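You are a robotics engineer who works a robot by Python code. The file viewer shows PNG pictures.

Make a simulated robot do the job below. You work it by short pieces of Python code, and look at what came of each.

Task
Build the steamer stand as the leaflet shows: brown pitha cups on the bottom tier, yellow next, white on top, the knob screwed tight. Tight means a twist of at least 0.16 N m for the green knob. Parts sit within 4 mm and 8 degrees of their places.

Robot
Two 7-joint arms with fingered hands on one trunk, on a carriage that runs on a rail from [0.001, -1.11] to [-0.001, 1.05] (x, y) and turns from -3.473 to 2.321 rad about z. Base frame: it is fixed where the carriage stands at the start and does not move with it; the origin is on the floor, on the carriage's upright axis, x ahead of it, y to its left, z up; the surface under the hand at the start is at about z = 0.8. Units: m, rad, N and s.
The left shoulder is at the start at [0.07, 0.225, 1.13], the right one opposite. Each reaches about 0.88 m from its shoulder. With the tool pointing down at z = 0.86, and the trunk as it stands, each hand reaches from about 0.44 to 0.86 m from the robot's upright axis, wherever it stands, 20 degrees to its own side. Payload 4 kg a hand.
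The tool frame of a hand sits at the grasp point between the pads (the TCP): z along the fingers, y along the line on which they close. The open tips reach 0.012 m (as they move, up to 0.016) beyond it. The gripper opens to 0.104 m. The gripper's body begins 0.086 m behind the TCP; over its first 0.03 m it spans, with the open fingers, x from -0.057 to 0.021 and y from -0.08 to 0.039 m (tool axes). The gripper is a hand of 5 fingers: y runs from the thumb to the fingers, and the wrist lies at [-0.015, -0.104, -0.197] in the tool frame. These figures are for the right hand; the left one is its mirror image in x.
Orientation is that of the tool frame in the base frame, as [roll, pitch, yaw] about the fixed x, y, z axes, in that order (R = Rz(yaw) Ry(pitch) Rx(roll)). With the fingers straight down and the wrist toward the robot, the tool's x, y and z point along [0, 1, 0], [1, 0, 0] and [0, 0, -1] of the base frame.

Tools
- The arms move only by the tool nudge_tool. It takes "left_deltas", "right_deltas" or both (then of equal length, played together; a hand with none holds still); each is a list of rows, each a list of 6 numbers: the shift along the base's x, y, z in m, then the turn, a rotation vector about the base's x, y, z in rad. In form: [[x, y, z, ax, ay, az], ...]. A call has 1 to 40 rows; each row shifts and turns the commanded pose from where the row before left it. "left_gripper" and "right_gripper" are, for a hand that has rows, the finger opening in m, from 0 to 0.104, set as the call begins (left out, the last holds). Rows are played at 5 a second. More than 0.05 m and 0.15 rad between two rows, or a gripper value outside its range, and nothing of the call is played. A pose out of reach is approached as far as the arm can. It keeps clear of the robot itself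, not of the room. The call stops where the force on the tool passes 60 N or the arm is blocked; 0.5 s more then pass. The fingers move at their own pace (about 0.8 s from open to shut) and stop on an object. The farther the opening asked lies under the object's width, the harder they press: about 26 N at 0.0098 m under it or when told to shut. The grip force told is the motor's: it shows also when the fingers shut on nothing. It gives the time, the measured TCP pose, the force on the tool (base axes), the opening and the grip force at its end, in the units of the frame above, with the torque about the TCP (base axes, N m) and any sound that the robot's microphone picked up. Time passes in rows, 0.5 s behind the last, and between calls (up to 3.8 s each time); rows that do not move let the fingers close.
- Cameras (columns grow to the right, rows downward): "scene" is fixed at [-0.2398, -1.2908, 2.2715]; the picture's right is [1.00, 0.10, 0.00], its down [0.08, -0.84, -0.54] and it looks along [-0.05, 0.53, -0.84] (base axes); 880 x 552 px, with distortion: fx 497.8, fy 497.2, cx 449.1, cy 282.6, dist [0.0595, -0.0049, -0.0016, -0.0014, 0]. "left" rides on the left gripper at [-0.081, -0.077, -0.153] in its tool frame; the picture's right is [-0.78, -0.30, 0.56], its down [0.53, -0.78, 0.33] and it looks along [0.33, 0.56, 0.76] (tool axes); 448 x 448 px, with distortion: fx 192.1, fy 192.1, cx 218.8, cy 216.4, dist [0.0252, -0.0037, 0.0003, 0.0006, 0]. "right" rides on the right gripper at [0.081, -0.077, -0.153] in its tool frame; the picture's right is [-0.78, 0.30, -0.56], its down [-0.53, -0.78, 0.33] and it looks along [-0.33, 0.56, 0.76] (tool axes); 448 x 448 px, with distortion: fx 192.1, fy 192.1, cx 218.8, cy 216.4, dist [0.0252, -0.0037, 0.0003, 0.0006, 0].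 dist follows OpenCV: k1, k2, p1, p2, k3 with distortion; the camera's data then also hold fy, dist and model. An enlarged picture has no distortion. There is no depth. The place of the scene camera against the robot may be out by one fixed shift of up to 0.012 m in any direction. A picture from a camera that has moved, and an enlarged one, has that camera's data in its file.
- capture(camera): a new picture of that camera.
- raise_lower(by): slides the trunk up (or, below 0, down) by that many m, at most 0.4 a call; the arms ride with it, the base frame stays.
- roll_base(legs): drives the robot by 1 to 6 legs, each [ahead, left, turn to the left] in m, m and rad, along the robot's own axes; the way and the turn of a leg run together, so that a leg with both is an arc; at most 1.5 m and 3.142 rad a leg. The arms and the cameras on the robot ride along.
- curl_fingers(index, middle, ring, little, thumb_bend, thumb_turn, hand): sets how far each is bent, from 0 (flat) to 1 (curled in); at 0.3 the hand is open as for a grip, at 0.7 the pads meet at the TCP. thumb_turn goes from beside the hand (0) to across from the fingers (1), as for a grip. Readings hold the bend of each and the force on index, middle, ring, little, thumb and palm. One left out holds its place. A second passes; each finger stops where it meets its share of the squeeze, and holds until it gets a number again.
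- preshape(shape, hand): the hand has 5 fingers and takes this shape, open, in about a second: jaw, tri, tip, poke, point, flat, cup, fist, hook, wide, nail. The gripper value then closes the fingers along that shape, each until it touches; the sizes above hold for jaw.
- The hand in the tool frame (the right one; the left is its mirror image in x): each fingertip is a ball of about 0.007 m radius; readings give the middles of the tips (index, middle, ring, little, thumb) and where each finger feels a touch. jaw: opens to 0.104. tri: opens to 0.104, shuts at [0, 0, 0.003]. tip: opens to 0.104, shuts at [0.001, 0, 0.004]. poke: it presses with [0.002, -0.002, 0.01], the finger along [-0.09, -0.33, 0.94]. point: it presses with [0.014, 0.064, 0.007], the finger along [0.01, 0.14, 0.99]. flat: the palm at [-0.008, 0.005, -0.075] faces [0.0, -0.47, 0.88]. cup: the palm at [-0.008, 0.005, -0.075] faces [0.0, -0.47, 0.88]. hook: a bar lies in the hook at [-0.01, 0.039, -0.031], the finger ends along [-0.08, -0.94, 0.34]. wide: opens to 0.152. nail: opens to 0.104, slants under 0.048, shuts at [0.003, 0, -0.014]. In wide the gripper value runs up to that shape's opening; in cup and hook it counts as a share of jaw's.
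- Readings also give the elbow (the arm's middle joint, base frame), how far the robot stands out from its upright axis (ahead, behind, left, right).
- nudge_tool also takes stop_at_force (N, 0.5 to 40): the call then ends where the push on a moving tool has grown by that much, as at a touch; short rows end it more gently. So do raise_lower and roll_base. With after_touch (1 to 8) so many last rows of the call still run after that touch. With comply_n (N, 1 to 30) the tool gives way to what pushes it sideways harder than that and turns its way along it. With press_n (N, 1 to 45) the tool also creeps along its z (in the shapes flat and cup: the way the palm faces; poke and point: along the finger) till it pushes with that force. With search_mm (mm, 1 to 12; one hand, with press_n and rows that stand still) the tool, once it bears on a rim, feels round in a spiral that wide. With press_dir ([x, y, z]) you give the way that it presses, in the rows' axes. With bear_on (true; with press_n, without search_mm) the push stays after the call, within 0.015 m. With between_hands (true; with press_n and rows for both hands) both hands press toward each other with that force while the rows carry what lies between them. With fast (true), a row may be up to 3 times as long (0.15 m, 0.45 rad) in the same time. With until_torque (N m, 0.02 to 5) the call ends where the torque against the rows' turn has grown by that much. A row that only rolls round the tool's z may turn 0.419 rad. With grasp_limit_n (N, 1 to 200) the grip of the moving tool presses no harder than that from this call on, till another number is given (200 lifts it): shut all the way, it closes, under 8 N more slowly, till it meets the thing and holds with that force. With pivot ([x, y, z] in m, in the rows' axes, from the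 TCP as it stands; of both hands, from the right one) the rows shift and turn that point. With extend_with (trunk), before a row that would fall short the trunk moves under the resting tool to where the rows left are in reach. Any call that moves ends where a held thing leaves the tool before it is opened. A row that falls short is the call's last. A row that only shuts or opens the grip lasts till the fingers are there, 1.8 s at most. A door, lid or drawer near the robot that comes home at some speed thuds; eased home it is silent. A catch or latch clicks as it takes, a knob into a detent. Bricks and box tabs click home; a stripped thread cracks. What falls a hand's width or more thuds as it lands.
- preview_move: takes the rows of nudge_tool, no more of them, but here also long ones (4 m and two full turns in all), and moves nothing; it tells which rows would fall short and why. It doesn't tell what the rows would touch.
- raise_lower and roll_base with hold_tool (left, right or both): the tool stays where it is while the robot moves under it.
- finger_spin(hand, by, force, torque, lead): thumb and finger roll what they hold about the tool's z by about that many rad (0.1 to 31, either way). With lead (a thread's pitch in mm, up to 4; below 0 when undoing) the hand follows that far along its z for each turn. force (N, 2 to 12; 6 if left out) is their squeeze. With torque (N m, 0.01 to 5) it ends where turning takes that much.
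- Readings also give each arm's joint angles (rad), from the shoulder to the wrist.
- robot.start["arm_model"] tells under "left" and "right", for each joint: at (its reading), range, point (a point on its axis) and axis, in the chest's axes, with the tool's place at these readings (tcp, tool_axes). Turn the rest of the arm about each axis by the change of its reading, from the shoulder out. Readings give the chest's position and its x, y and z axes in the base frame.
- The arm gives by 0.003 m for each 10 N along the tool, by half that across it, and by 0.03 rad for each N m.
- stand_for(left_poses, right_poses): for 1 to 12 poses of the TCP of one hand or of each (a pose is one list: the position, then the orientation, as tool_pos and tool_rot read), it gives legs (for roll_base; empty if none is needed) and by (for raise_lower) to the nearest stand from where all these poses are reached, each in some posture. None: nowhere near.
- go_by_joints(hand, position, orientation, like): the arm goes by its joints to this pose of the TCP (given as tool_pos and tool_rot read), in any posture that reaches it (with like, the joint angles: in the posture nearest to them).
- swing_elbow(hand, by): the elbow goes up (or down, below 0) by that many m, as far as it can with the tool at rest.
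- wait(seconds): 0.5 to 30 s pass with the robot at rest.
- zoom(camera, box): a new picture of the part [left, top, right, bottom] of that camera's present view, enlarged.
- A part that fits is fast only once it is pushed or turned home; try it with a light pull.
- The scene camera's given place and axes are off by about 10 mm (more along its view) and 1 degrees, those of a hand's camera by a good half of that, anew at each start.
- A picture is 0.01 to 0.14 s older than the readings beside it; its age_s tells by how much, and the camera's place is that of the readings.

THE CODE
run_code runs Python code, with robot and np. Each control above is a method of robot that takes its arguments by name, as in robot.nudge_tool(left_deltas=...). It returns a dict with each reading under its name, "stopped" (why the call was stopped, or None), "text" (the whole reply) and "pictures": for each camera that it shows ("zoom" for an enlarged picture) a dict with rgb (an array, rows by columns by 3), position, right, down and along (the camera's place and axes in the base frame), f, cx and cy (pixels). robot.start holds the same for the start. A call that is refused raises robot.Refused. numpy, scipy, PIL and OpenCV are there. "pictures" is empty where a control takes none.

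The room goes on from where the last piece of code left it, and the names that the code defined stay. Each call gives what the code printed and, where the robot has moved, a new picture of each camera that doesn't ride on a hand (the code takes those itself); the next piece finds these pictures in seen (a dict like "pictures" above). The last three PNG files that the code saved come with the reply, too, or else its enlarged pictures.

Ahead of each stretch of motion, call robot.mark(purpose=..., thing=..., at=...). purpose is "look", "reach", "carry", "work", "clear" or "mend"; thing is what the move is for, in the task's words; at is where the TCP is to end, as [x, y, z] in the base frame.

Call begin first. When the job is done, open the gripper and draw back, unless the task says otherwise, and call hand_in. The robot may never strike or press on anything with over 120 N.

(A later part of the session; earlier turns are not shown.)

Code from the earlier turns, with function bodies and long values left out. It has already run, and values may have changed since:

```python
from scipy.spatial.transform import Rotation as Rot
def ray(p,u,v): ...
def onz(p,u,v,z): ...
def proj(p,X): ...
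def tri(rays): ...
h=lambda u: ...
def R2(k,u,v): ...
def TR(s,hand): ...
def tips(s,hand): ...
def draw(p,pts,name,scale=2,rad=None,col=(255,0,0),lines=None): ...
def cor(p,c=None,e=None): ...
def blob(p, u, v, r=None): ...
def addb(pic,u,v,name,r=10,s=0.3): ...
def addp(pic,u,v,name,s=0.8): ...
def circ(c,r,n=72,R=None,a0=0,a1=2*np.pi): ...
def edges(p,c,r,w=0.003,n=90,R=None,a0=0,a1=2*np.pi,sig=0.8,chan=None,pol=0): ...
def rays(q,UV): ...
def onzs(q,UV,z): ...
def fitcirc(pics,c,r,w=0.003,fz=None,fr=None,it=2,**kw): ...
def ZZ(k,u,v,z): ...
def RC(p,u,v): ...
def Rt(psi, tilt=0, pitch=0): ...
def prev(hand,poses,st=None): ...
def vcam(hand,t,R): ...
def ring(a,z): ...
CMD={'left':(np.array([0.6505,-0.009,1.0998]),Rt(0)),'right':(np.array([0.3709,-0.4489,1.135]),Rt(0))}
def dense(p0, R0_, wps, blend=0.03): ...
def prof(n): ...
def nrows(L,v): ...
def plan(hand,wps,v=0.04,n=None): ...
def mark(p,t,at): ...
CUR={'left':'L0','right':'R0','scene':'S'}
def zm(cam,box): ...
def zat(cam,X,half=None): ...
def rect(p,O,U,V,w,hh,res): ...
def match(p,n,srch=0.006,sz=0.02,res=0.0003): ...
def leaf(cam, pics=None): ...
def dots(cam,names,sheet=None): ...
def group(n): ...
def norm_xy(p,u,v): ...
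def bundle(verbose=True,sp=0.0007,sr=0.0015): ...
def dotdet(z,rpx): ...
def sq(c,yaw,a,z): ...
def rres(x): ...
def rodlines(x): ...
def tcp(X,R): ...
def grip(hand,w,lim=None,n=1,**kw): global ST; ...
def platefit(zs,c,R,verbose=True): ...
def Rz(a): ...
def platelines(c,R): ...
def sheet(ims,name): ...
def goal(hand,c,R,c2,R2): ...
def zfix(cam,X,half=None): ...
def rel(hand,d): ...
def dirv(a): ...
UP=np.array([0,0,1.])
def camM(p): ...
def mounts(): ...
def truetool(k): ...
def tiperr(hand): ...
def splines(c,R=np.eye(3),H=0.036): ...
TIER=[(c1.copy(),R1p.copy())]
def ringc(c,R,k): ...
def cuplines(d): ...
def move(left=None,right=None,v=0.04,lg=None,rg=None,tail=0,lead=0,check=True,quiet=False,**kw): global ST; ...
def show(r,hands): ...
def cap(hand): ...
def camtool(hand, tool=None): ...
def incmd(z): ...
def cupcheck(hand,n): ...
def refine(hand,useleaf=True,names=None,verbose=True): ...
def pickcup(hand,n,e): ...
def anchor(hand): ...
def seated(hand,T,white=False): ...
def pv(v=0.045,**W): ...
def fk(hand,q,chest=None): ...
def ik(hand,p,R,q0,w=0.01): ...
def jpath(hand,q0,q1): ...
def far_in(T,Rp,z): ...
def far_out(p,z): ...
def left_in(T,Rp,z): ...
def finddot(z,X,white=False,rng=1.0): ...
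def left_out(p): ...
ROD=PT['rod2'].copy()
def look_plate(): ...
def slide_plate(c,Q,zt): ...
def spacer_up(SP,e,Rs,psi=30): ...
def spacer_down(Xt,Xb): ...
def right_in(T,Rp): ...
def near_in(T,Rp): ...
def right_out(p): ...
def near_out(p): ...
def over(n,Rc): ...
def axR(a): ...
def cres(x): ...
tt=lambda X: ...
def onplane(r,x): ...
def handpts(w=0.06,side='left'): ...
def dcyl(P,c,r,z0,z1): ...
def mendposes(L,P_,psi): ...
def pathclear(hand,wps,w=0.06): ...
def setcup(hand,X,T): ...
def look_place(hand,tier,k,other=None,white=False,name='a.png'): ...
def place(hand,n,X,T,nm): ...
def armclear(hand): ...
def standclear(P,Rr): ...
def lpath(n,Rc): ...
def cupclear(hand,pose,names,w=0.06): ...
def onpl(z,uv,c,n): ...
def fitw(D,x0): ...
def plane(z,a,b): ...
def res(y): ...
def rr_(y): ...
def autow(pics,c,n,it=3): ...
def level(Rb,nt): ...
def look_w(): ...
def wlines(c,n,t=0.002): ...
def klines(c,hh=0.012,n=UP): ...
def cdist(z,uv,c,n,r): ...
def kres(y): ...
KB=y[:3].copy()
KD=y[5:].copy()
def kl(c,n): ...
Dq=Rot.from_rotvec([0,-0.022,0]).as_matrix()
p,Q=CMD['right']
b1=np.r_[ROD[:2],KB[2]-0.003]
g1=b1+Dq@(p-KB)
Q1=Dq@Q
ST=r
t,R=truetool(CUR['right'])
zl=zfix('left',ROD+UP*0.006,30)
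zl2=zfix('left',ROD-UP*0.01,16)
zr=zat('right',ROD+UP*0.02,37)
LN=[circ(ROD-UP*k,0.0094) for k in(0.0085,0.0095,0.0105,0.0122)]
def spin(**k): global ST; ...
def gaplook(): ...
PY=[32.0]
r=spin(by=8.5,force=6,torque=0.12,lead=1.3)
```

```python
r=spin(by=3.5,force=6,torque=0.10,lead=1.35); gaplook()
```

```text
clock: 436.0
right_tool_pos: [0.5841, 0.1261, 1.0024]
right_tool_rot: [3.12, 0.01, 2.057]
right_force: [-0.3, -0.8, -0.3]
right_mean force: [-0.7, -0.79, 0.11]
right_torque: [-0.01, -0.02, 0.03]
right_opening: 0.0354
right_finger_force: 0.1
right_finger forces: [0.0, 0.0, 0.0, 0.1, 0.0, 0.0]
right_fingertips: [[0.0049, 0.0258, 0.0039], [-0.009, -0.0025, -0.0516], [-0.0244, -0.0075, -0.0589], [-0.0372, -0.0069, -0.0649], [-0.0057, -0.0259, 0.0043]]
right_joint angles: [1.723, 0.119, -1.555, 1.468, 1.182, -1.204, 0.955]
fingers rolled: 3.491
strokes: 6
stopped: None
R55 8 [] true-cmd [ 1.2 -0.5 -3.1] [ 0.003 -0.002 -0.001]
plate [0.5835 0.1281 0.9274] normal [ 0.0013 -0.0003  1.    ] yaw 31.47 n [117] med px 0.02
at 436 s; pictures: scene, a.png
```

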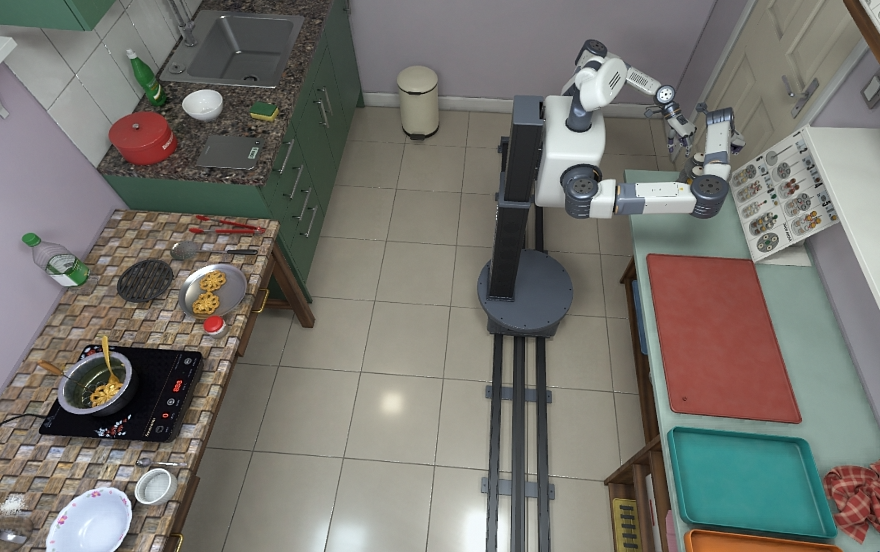

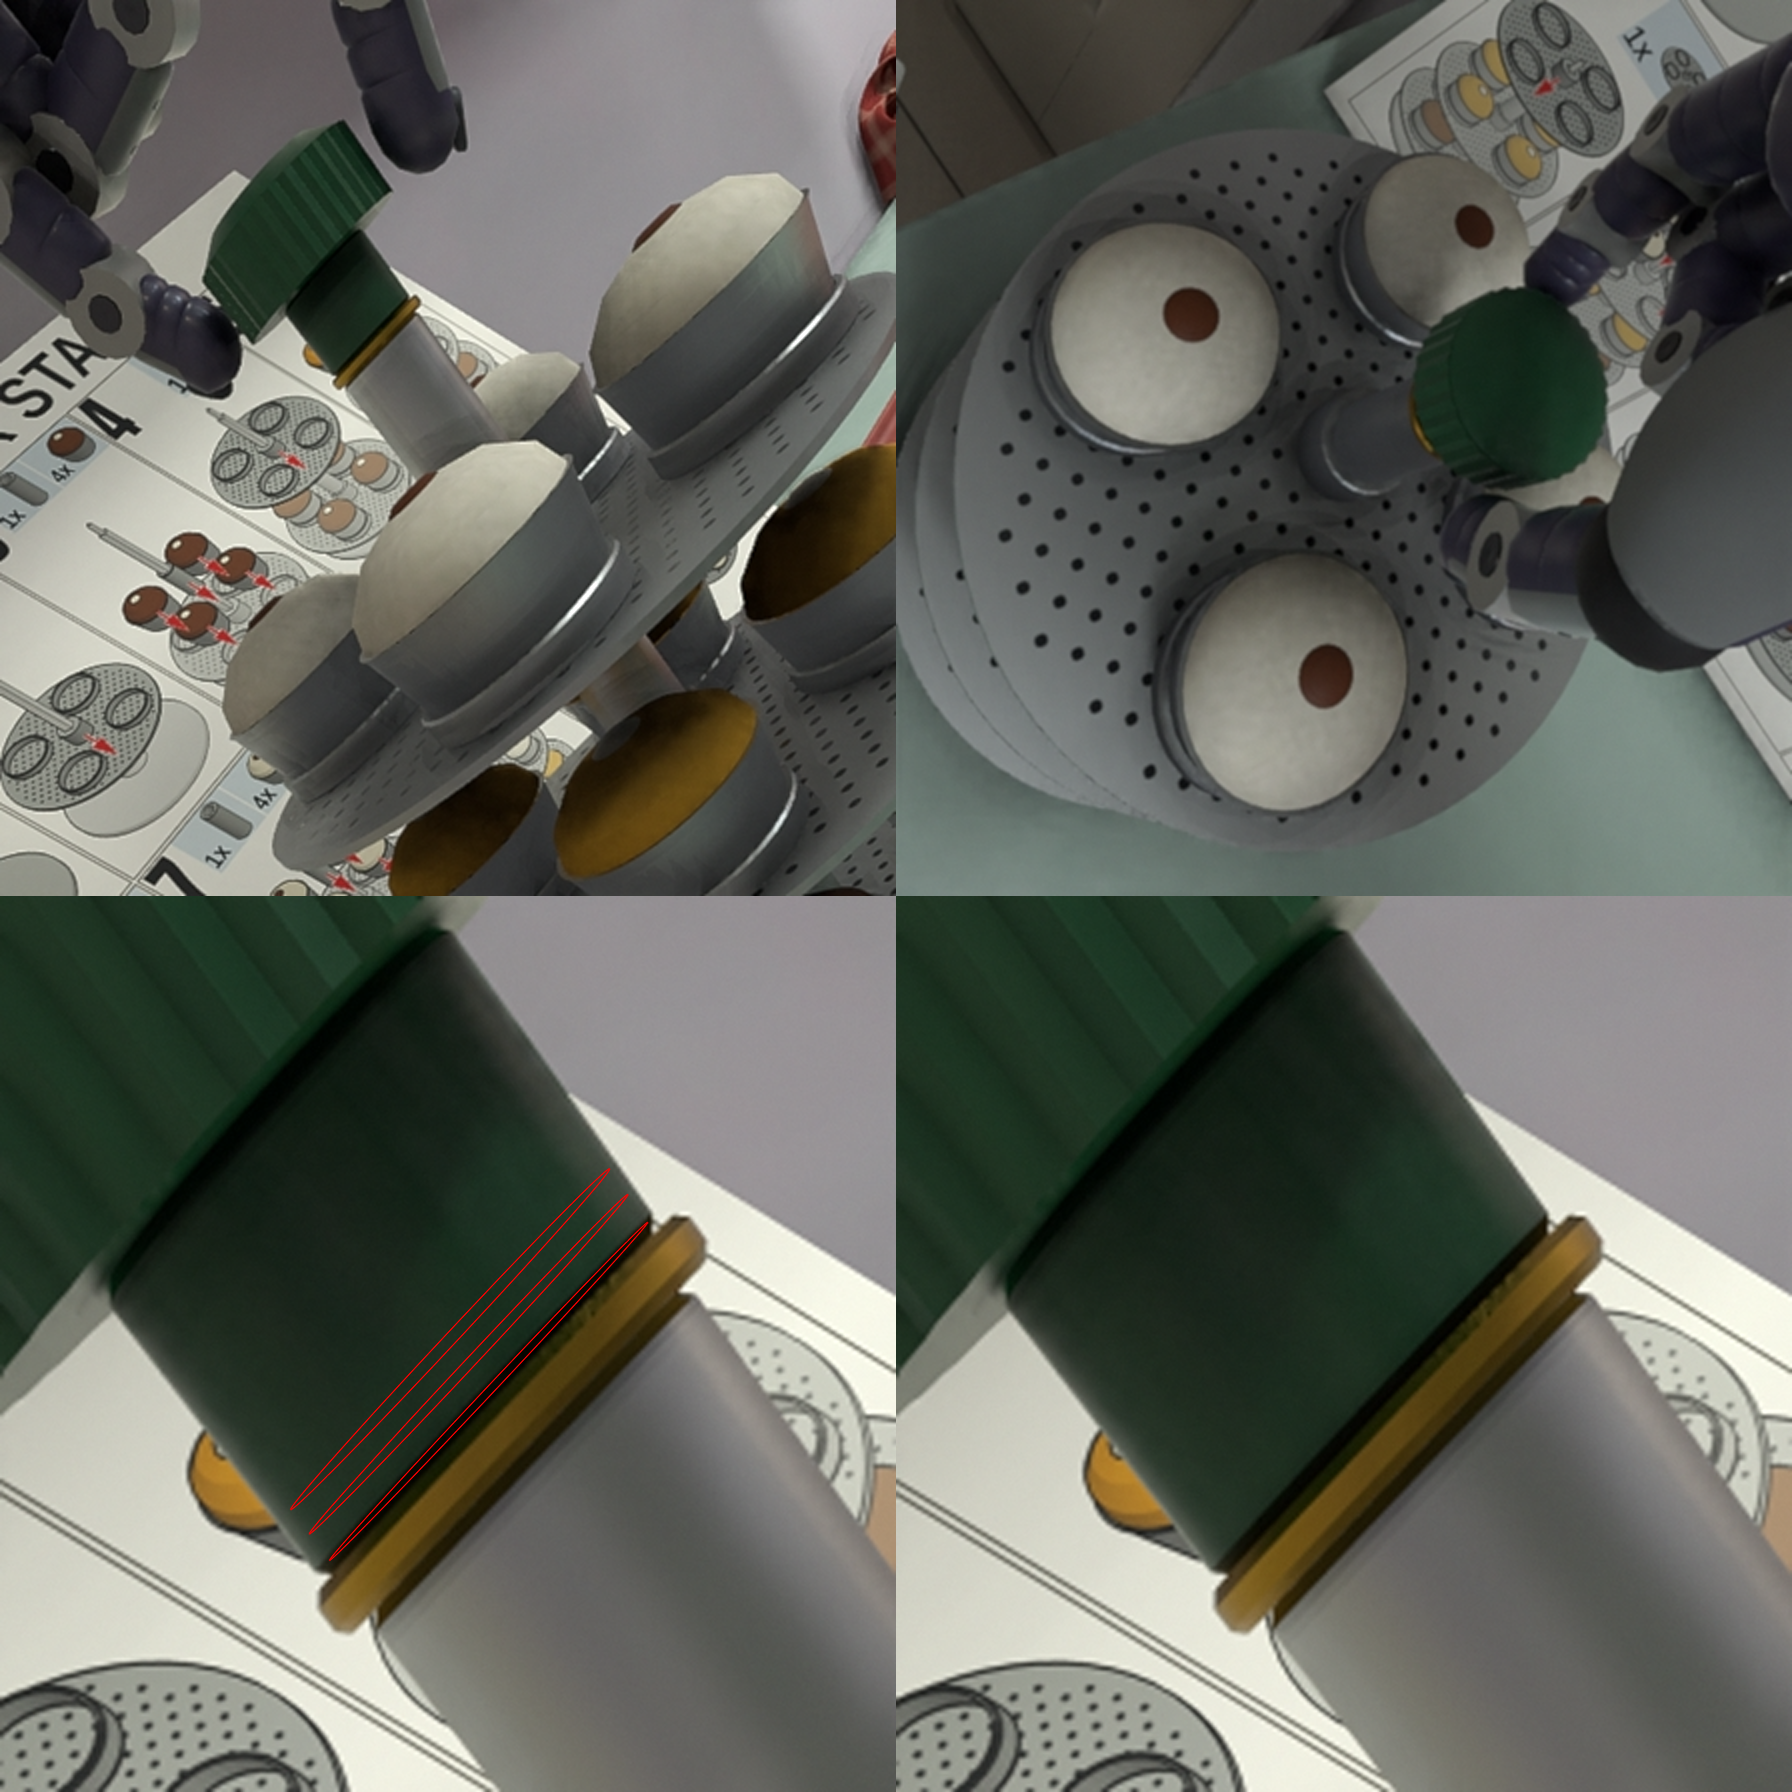

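```python
def rd(r):
    print('\n'.join(l for l in r['text'].split('\n') if not l.startswith(('left','chest','trunk','robot x','stands','right_bend','right_elbow','right_shape','right_joint','right_fingertips')))); print('stopped:',r.get('stopped'))
mark('work','green knob',[ROD[0],ROD[1],1.0018])
r=robot.nudge_tool(right_deltas=[[-0.0002,0.0009,0,0,0,0]]+[[0.]*6]*4,right_gripper=0.0,grasp_limit_n=20); ST=r; rd(r); print(r['right_fingertips'][0],r['right_fingertips'][4])
r=robot.nudge_tool(right_deltas=[[0,0,0,0,0,-0.035]]*10,until_torque=0.22,press_n=8); ST=r; rd(r)
gaplook()
```

```text
clock: 437.7
right_tool_pos: [0.5832, 0.1255, 1.001]
right_tool_rot: [3.12, 0.01, 2.057]
right_force: [0.4, -2.4, 0.3]
right_mean force: [-0.44, -3.31, -0.13]
right_torque: [-0.01, 0.02, 0.03]
right_opening: 0.0268
right_finger_force: 19.7
right_finger forces: [17.5, 0.1, 0.0, 0.0, 18.7, 0.1]
right_touch: [[0.001, 0.0173, 0.0033], -, -, -, [0.0011, -0.0167, 0.0033]]
right joints allow a turn about the tool's z of: [1.396, -1.745]
stopped: None
[-0.0004, 0.0209, 0.0032] [-0.0016, -0.0208, 0.0031]
clock: 440.2
right_tool_pos: [0.5825, 0.1265, 1.0008]
right_tool_rot: [3.114, 0.004, 1.713]
right_force: [-2.9, -3.9, 8.6]
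right_torque: [-0.02, 0.07, 0.01]
right_opening: 0.0273
right_finger_force: 19.9
right_finger forces: [17.7, 0.0, 0.0, 0.0, 20.6, 0.0]
right_touch: [[0.0009, 0.0165, 0.0023], -, -, -, [0.0014, -0.0166, 0.0028]]
right joints allow a turn about the tool's z of: [1.047, -2.094]
stopped: None
R56 9 [] true-cmd [ 0.3 -1.3 -4.7] [ 0.008 -0.004 -0.348]
plate [0.5832 0.1284 0.9275] normal [-0.0005 -0.0001  1.    ] yaw 31.16 n [113] med px 0.03
at 440 s; pictures: scene, a.png
```

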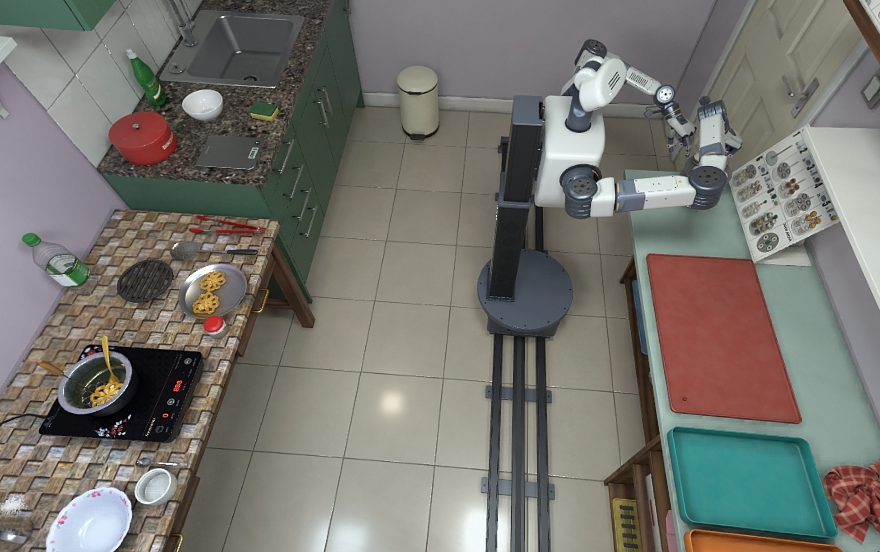

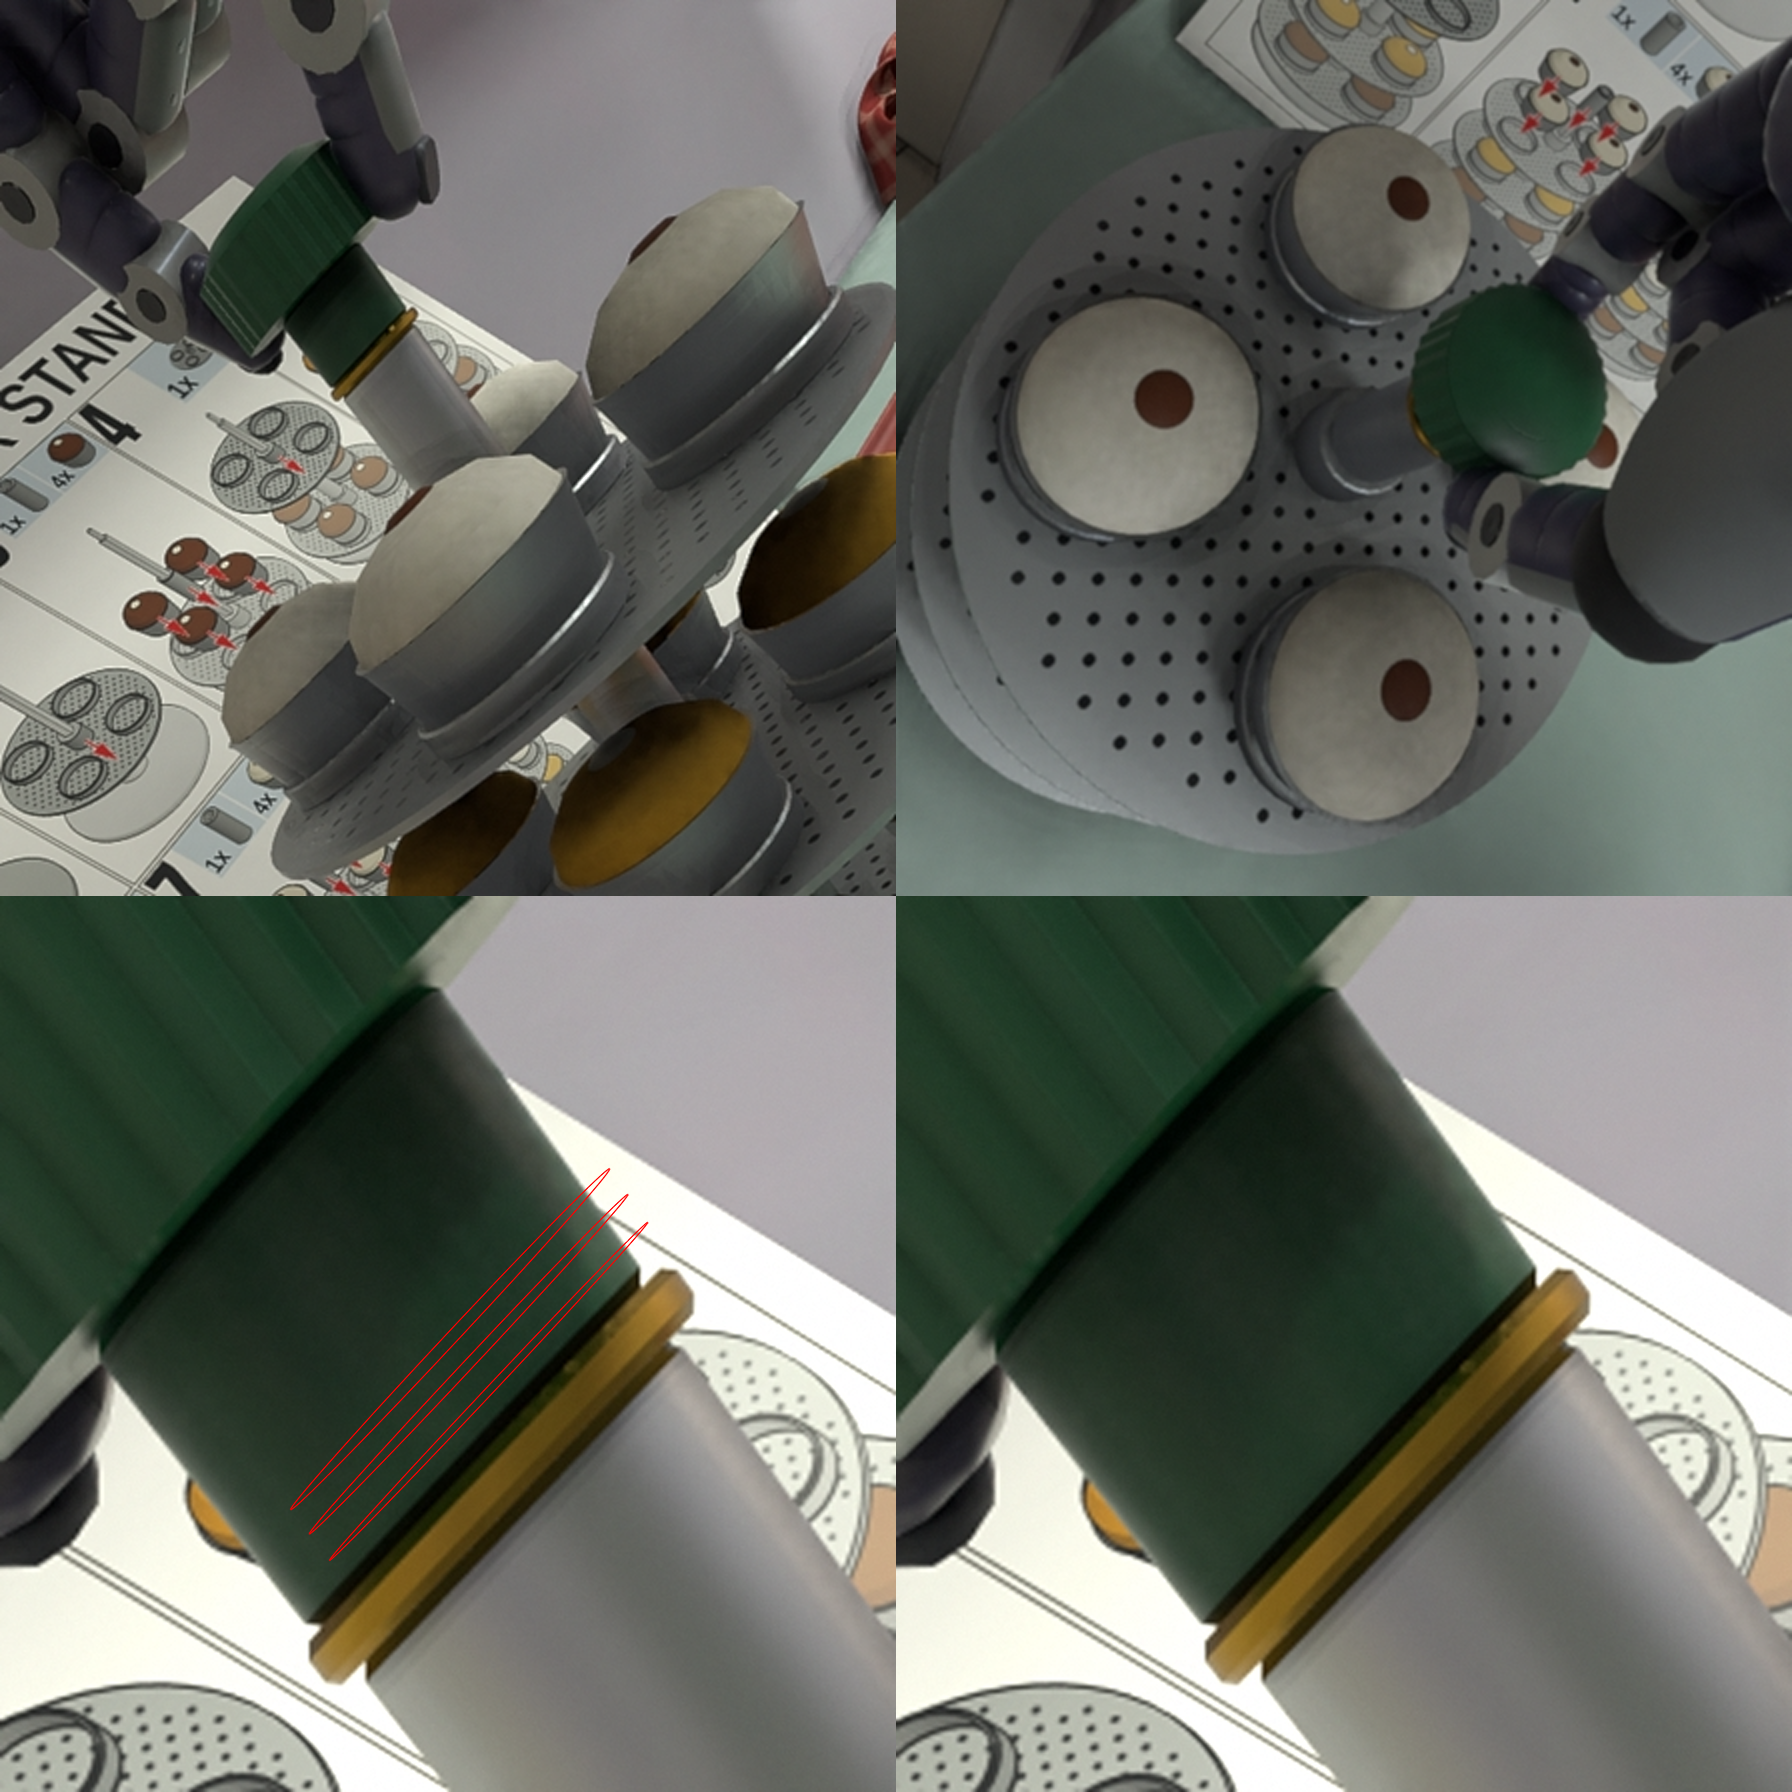

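```python
rows=[[-0.00025,-0.00035,0,0,0,-0.04]]*2+[[0,0,0,0,0,-0.04]]*14
print(robot.preview_move(right_deltas=rows)['text'][:200])
r=robot.nudge_tool(right_deltas=rows,until_torque=0.22,press_n=8); ST=r; rd(r)
cap('left'); refine('left',verbose=False); gaplook()
```

```text
every row is in reach
right fingertips at the last pose, as now bent (base frame): [[0.602, 0.116, 0.993], [0.576, 0.12, 1.054], [0.567, 0.107, 1.061], [0.559, 0.098, 1.066], [0.564, 0.136, 0.992]]
clock: 444.0
right_tool_pos: [0.5805, 0.1247, 0.9999]
right_tool_rot: [3.122, 0.007, 1.074]
right_force: [-4.1, -3.0, 7.5]
right_torque: [0.05, 0.04, 0.14]
right_opening: 0.0276
right_finger_force: 19.5
right_finger forces: [17.8, 0.0, 0.1, 0.1, 20.4, 0.1]
right_touch: [[0.0029, 0.017, 0.003], -, -, -, [0.0023, -0.0173, 0.0028]]
right joints allow a turn about the tool's z of: [0.349, -2.793]
stopped: None
R57 28 [] true-cmd [-0.8 -0.6 -4.7] [ 0.005 -0.002 -0.979]
plate [0.5838 0.1288 0.9277] normal [0.001  0.0007 1.    ] yaw 30.67 n [115] med px 0.04
at 444 s; pictures: scene, a.png
```

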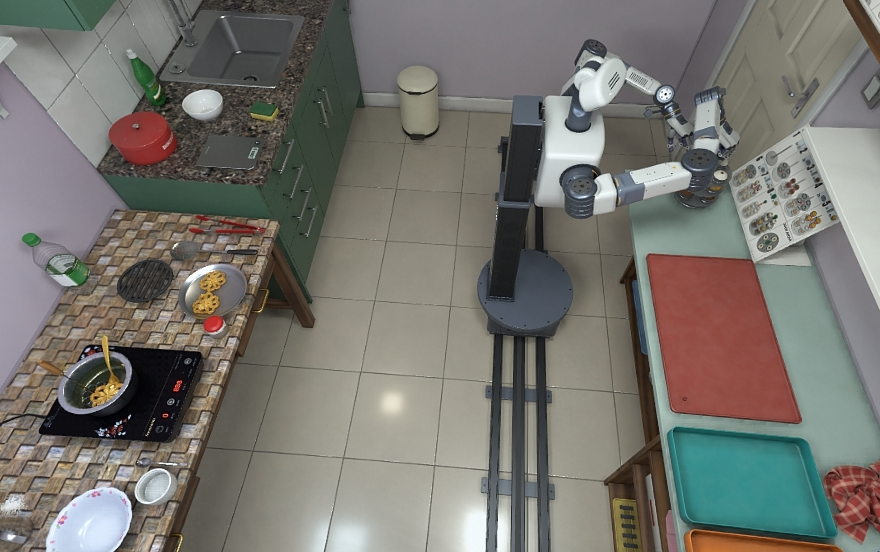

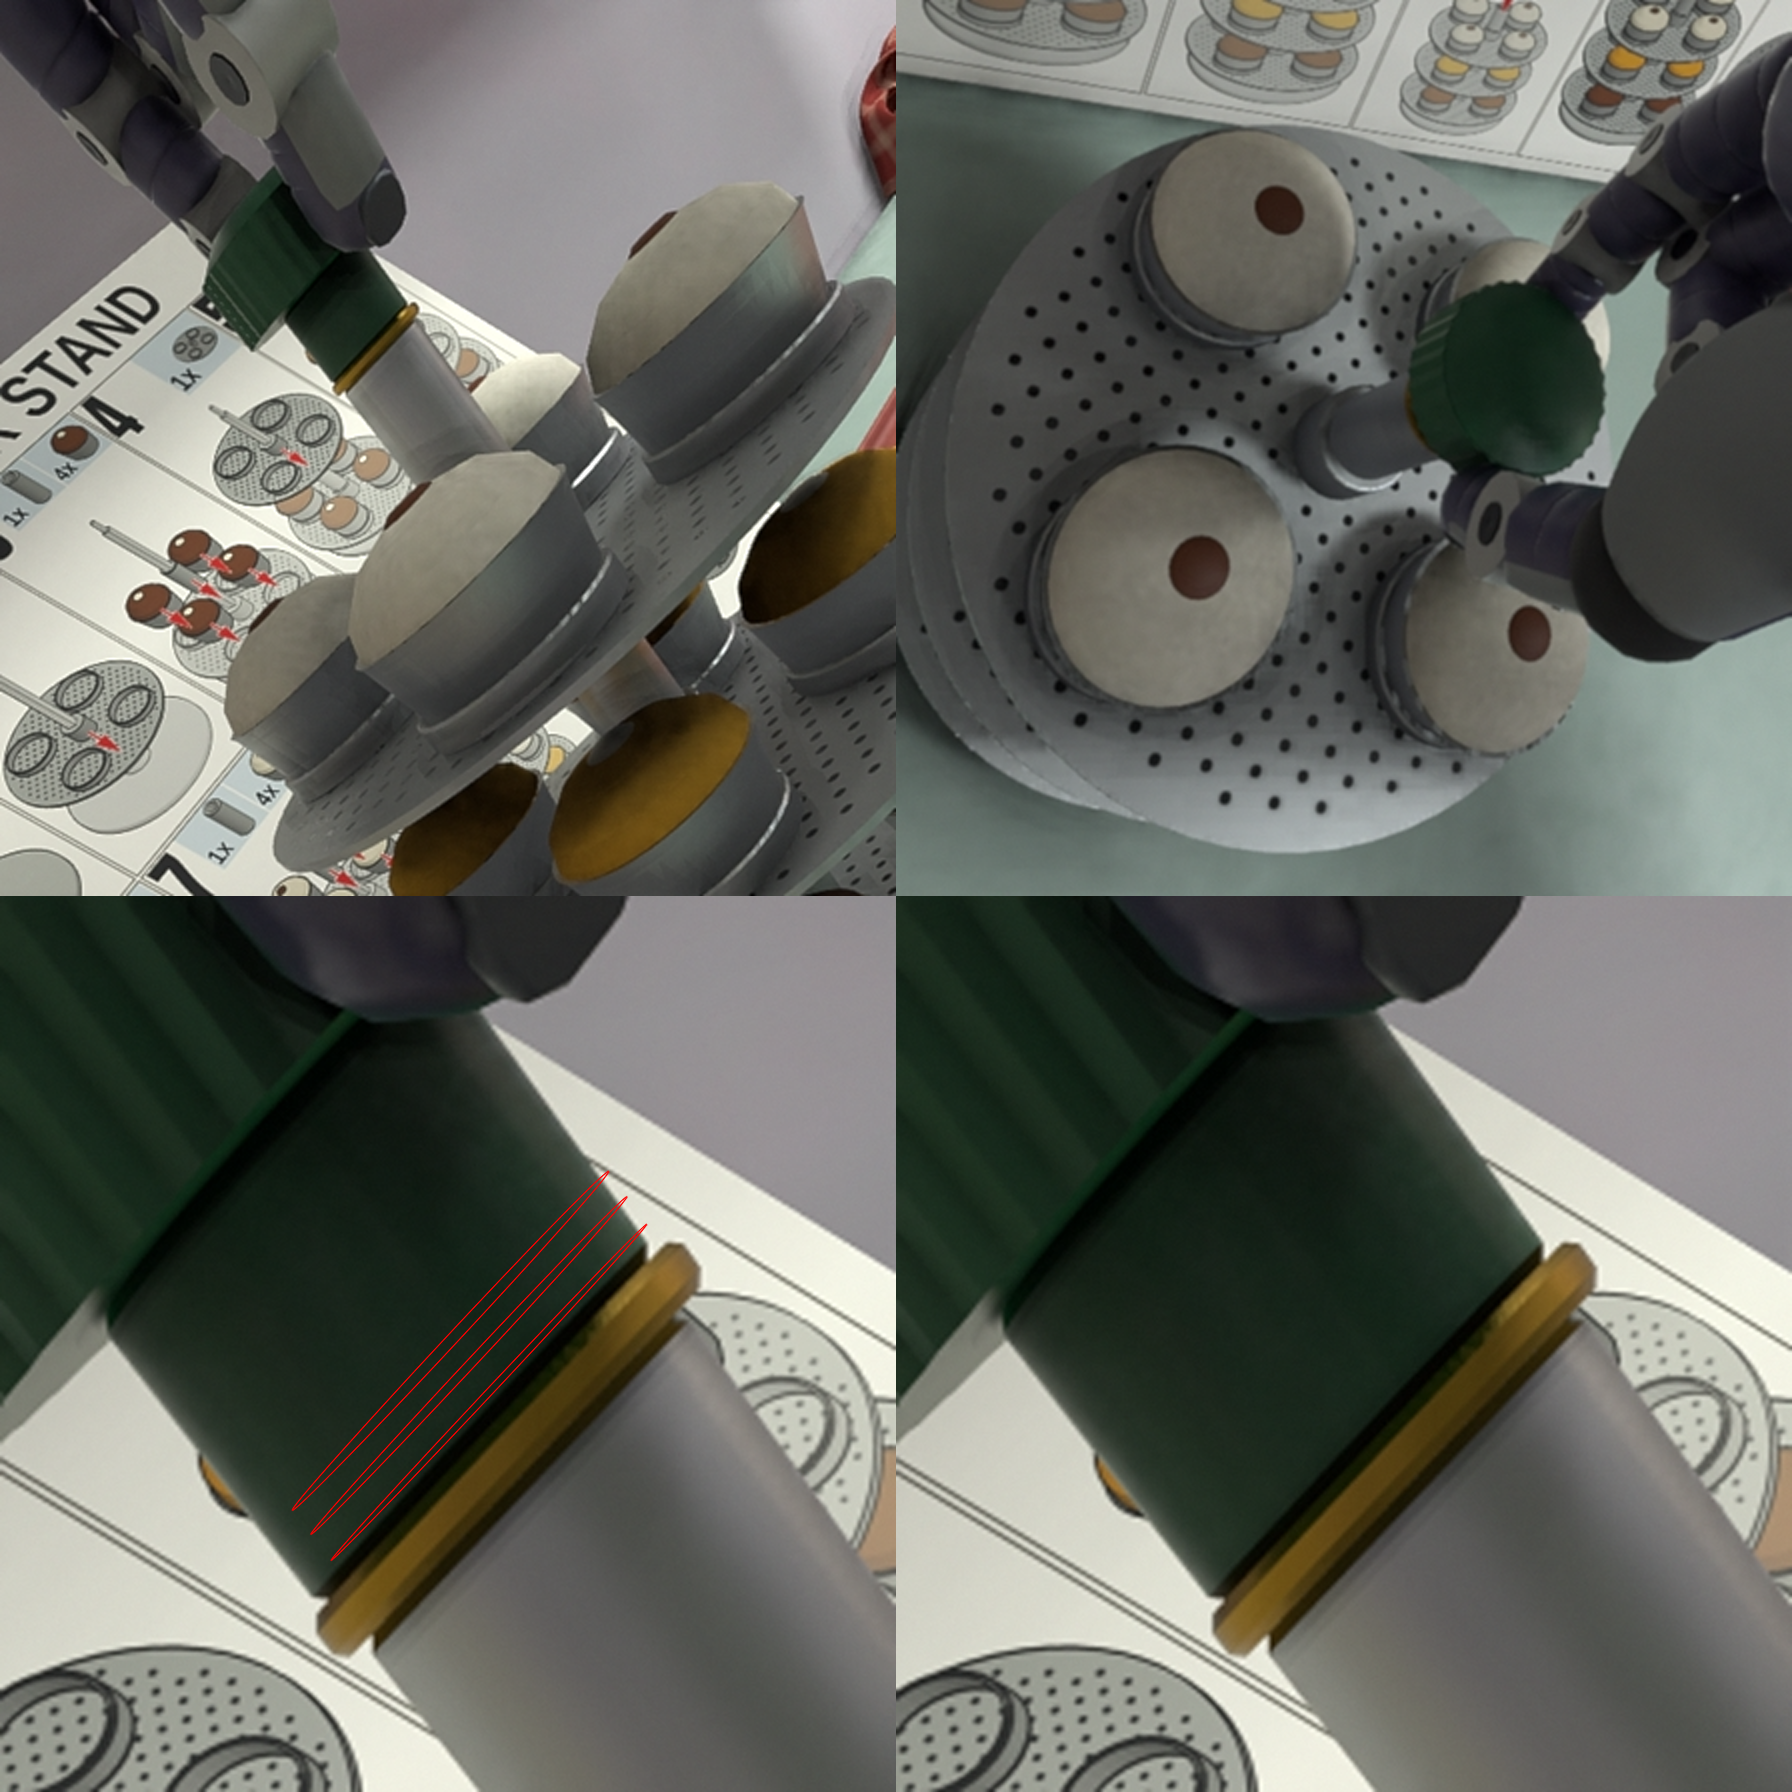

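```python
rows=[[-0.0003,-0.00023,0,0,0,-0.025]]*3+[[0,0,0,0,0,-0.025]]*8
print(robot.preview_move(right_deltas=rows)['text'][:100])
r=robot.nudge_tool(right_deltas=rows,until_torque=0.10,press_n=8); ST=r; rd(r)
TQ=[r['right_torque']]
for i in range(6):
    q=robot.capture(camera='right')
    if 'right_torque' in q: TQ.append(q['right_torque'])
print(TQ)
gaplook()
```

```text
every row is in reach
right fingertips at the last pose, as now bent (base frame): [[0.597, 0.111, 0
clock: 446.5
right_tool_pos: [0.5801, 0.1256, 1.0001]
right_tool_rot: [3.126, 0.009, 0.805]
right_force: [-4.8, -1.6, 7.6]
right_torque: [0.03, 0.0, 0.11]
right_opening: 0.0276
right_finger_force: 19.8
right_finger forces: [17.4, 0.0, 0.0, 0.0, 20.3, 0.0]
right_touch: [[0.0023, 0.0166, 0.0032], -, -, -, [0.0011, -0.0174, 0.0028]]
right joints allow a turn about the tool's z of: [0.175, -2.967]
stopped: None
[[0.03, 0.0, 0.11]]
R58 33 [] true-cmd [-1.5 -0.3 -5. ] [ 0.006  0.001 -1.248]
plate [0.5841 0.1289 0.9276] normal [-0.0002 -0.0014  1.    ] yaw 30.35 n [116] med px 0.04
at 447 s; pictures: scene, a.png
```

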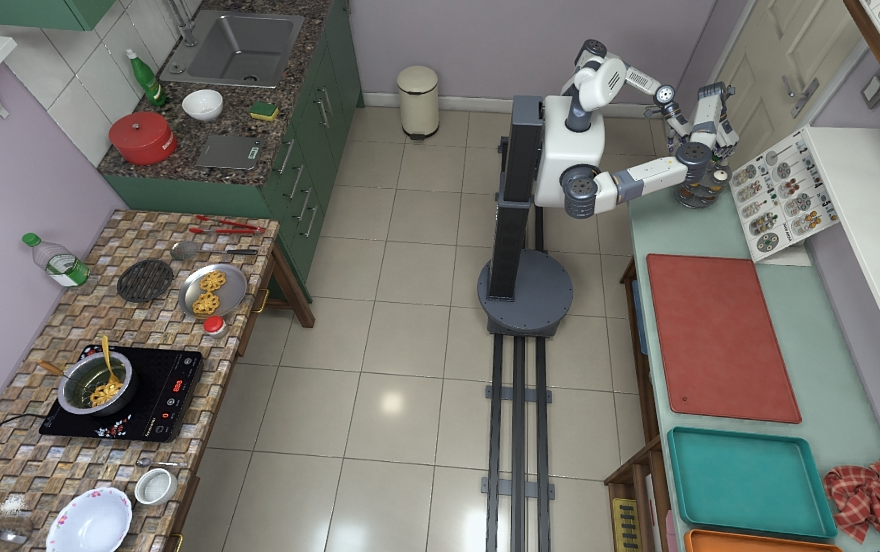

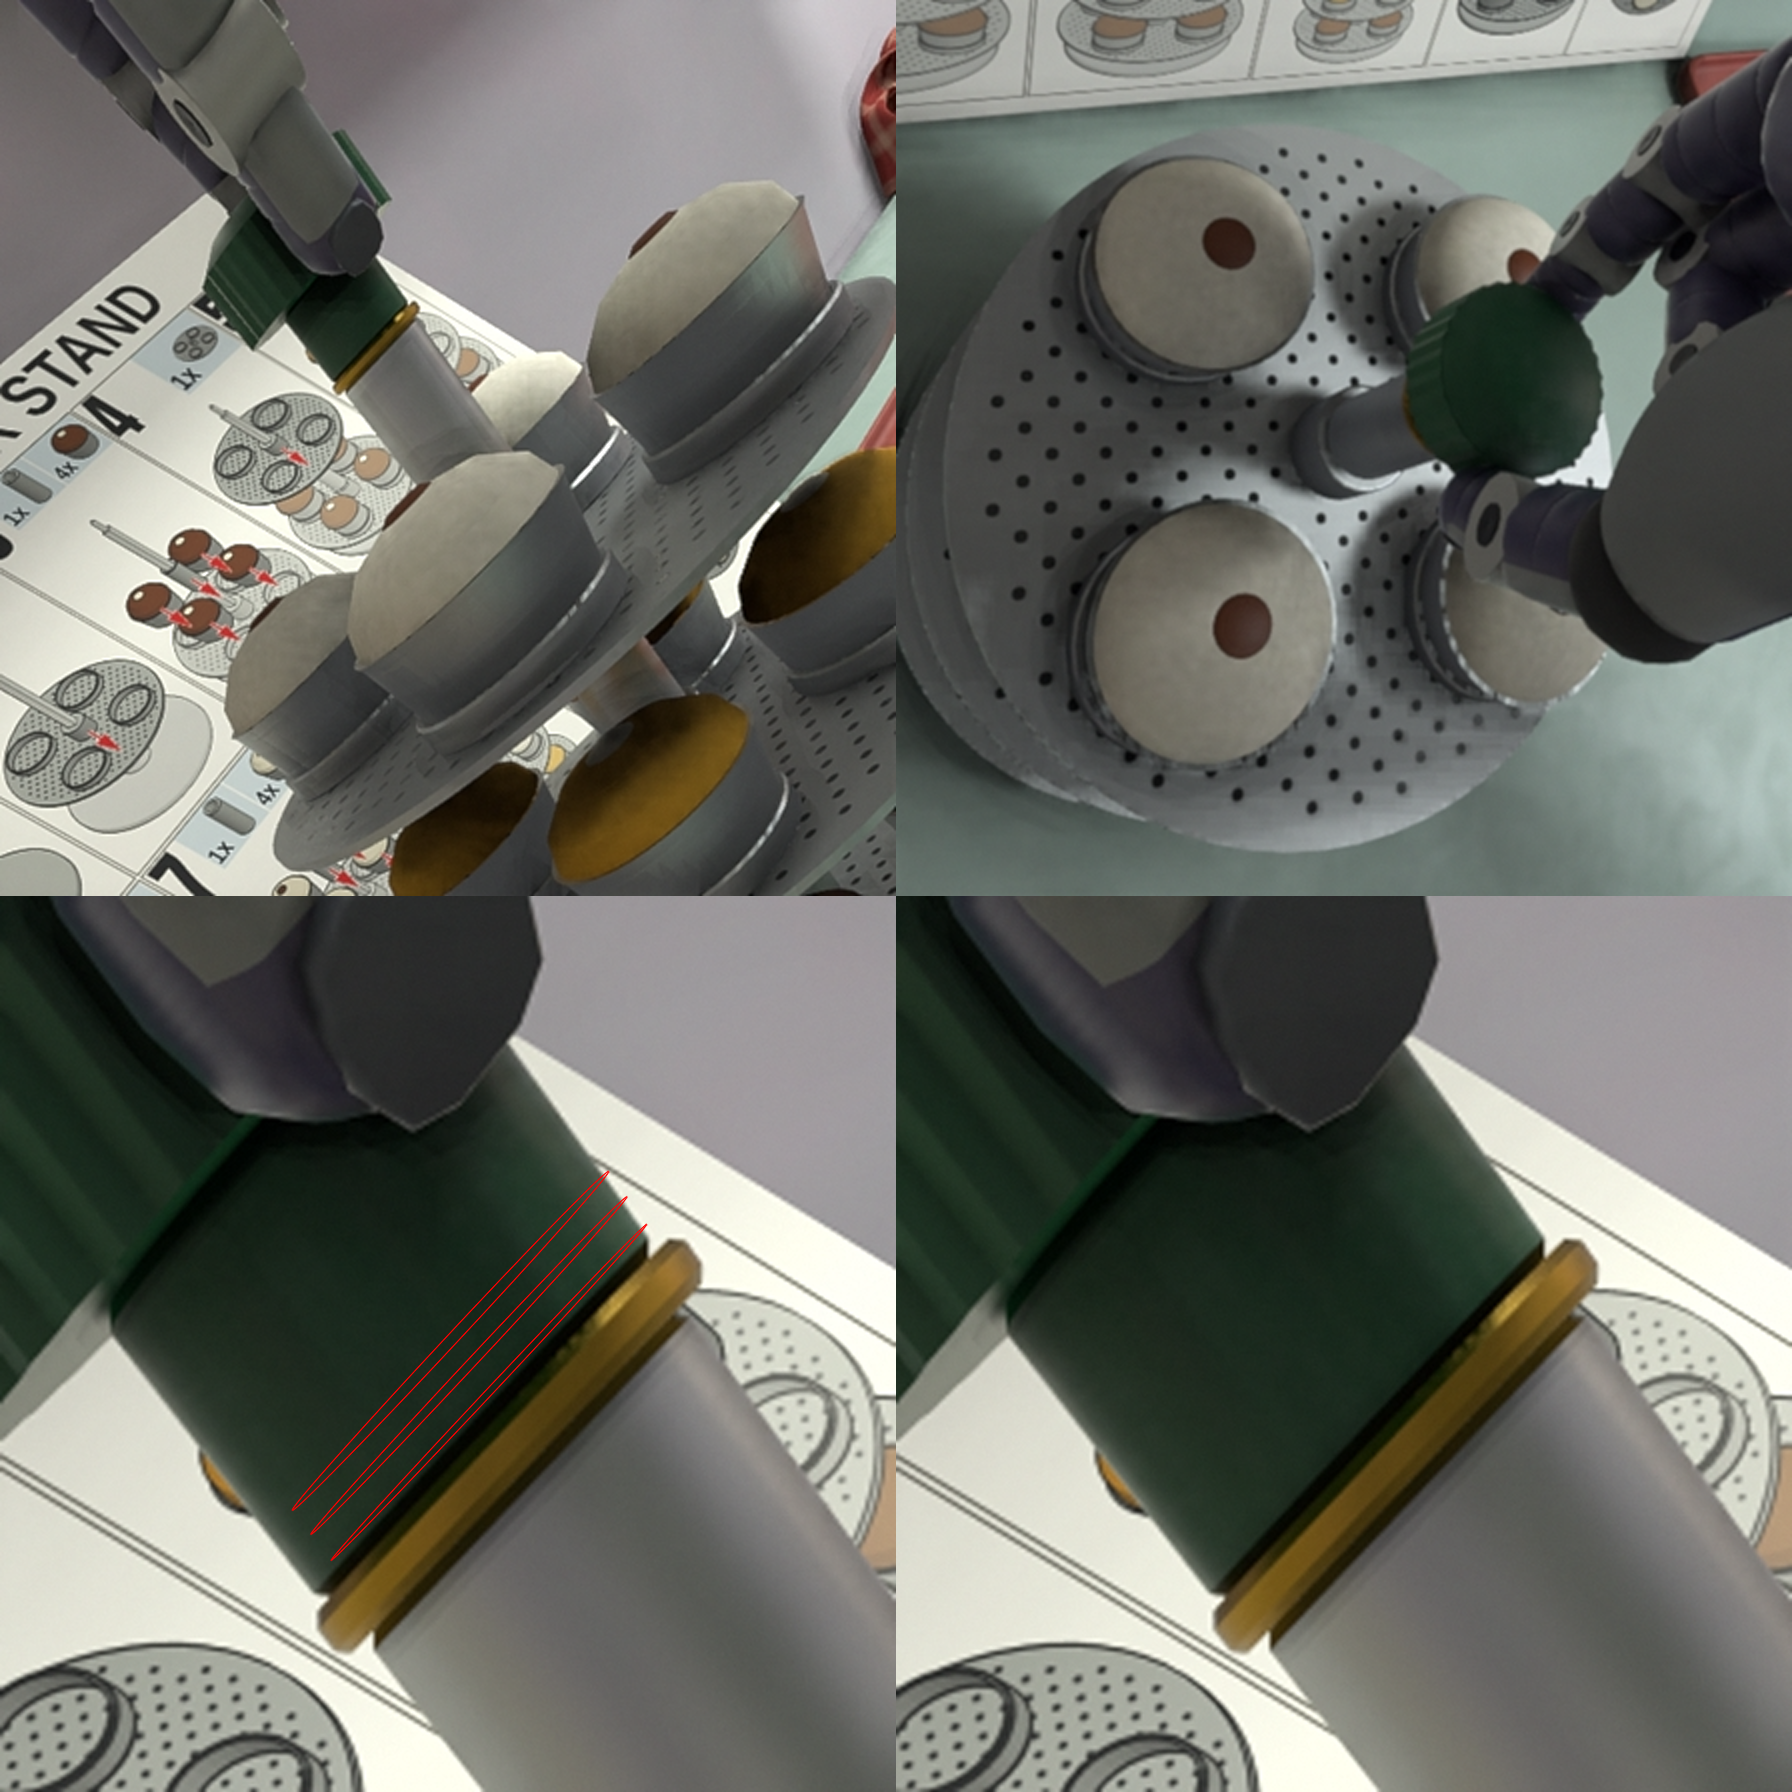

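```python
t,R=truetool(CUR['right']); Qc=Rot.from_rotvec([0,0,-0.35-0.64-0.275]).as_matrix()@CMD['right'][1]
CMD['right']=(t.copy(),Qc); print(Rot.from_matrix(Qc@R.T).as_rotvec())
mark('work','green knob',[0.5836,0.128,1.002])
r=grip('right',0.048)
Rp=Rt(38); g=np.array([0.5836,0.1280,1.0012])
print(pv(right=[(g,Rp)]))
r=move(right=[(g,Rp)],v=0.042)
def knobtool():
    cap('right'); refine('right'); t,R=truetool(CUR['right'])
    zp=zat('right',TIER[2][0],80); c_,Q_=platefit([zp],TIER[2][0],Rz(PY[0])); PY[0]=np.degrees(np.arctan2(Q_[1,0],Q_[0,0]))
    zt=c_[2]+(ROD[2]-0.0124+KD[1]+KD[2]-0.9277); k0=np.r_[c_[:2]-[0,0.0005],zt]
    zr=zat('right',k0,37); f=zr['rgb'].astype(np.float32); zz=dict(zr); gr=(2*f[...,1]-f[...,0]-f[...,2])/(f.sum(2)+20)*400; zz['rgb']=np.stack([gr]*3,-1)
    return t,R,k0,zr
t,R,k0,zr=knobtool(); print('knob in tool',(R.T@(k0-UP*0.006-t))*1000, ST['right_fingertips'][0],ST['right_fingertips'][4])
cap('left'); refine('left'); zl=zat('left',k0-UP*0.01,37)
LN=kl(k0-UP*(KD[1]+KD[2]),UP)[:3]; B=t+np.array(ST['right_fingertips'])[[0,4]]@R.T
sheet([draw(cor(zr),B,None,rad=0.0072,lines=LN),draw(cor(zl),B,None,rad=0.0072,lines=LN)],'a.png')
```

```text
[-0.0054  0.0023 -0.0168]
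right [0.5827 0.1258 0.9976] err [ 1.5 -0.5 -2.1] F [1.0, -1.2, -0.6] T [-0.01, 0.0, 0.01] open 0.0486 grip 0.0 [0.1, 0.0, 0.0, 0.0, 0.0, 0.0] elbow [0.3886, -0.1109, 1.1776]
[0.0002, 0.0304, 0.0038] [0.0004, -0.0324, 0.0029]
(12, ['every row is in reach'])
right [0.5841 0.1268 0.9955] err [ 0.5 -1.2 -5.7] F [0.4, -0.5, -0.1] T [0.02, 0.03, -0.01] open 0.0479 grip 0.1 [0.0, 0.0, 0.1, 0.0, 0.1, 0.0] elbow [0.409, -0.2503, 1.1514]
R59 7 [] true-cmd [ 0.3 -1.2 -4.7] [ 0.004 -0.001 -0.   ]
plate [0.5832 0.128  0.9284] normal [ 0.0027 -0.0036  1.    ] yaw 30.72 n [116] med px 0.03
knob in tool [ 0.9657 -0.1284 -2.5257] [0.0002, 0.0304, 0.0038] [-0.0002, -0.0319, 0.0031]
L44 8 [] true-cmd [-0.5  0.7 -2. ] [0.    0.003 0.001]
at 451 s; pictures: scene, a.png
```

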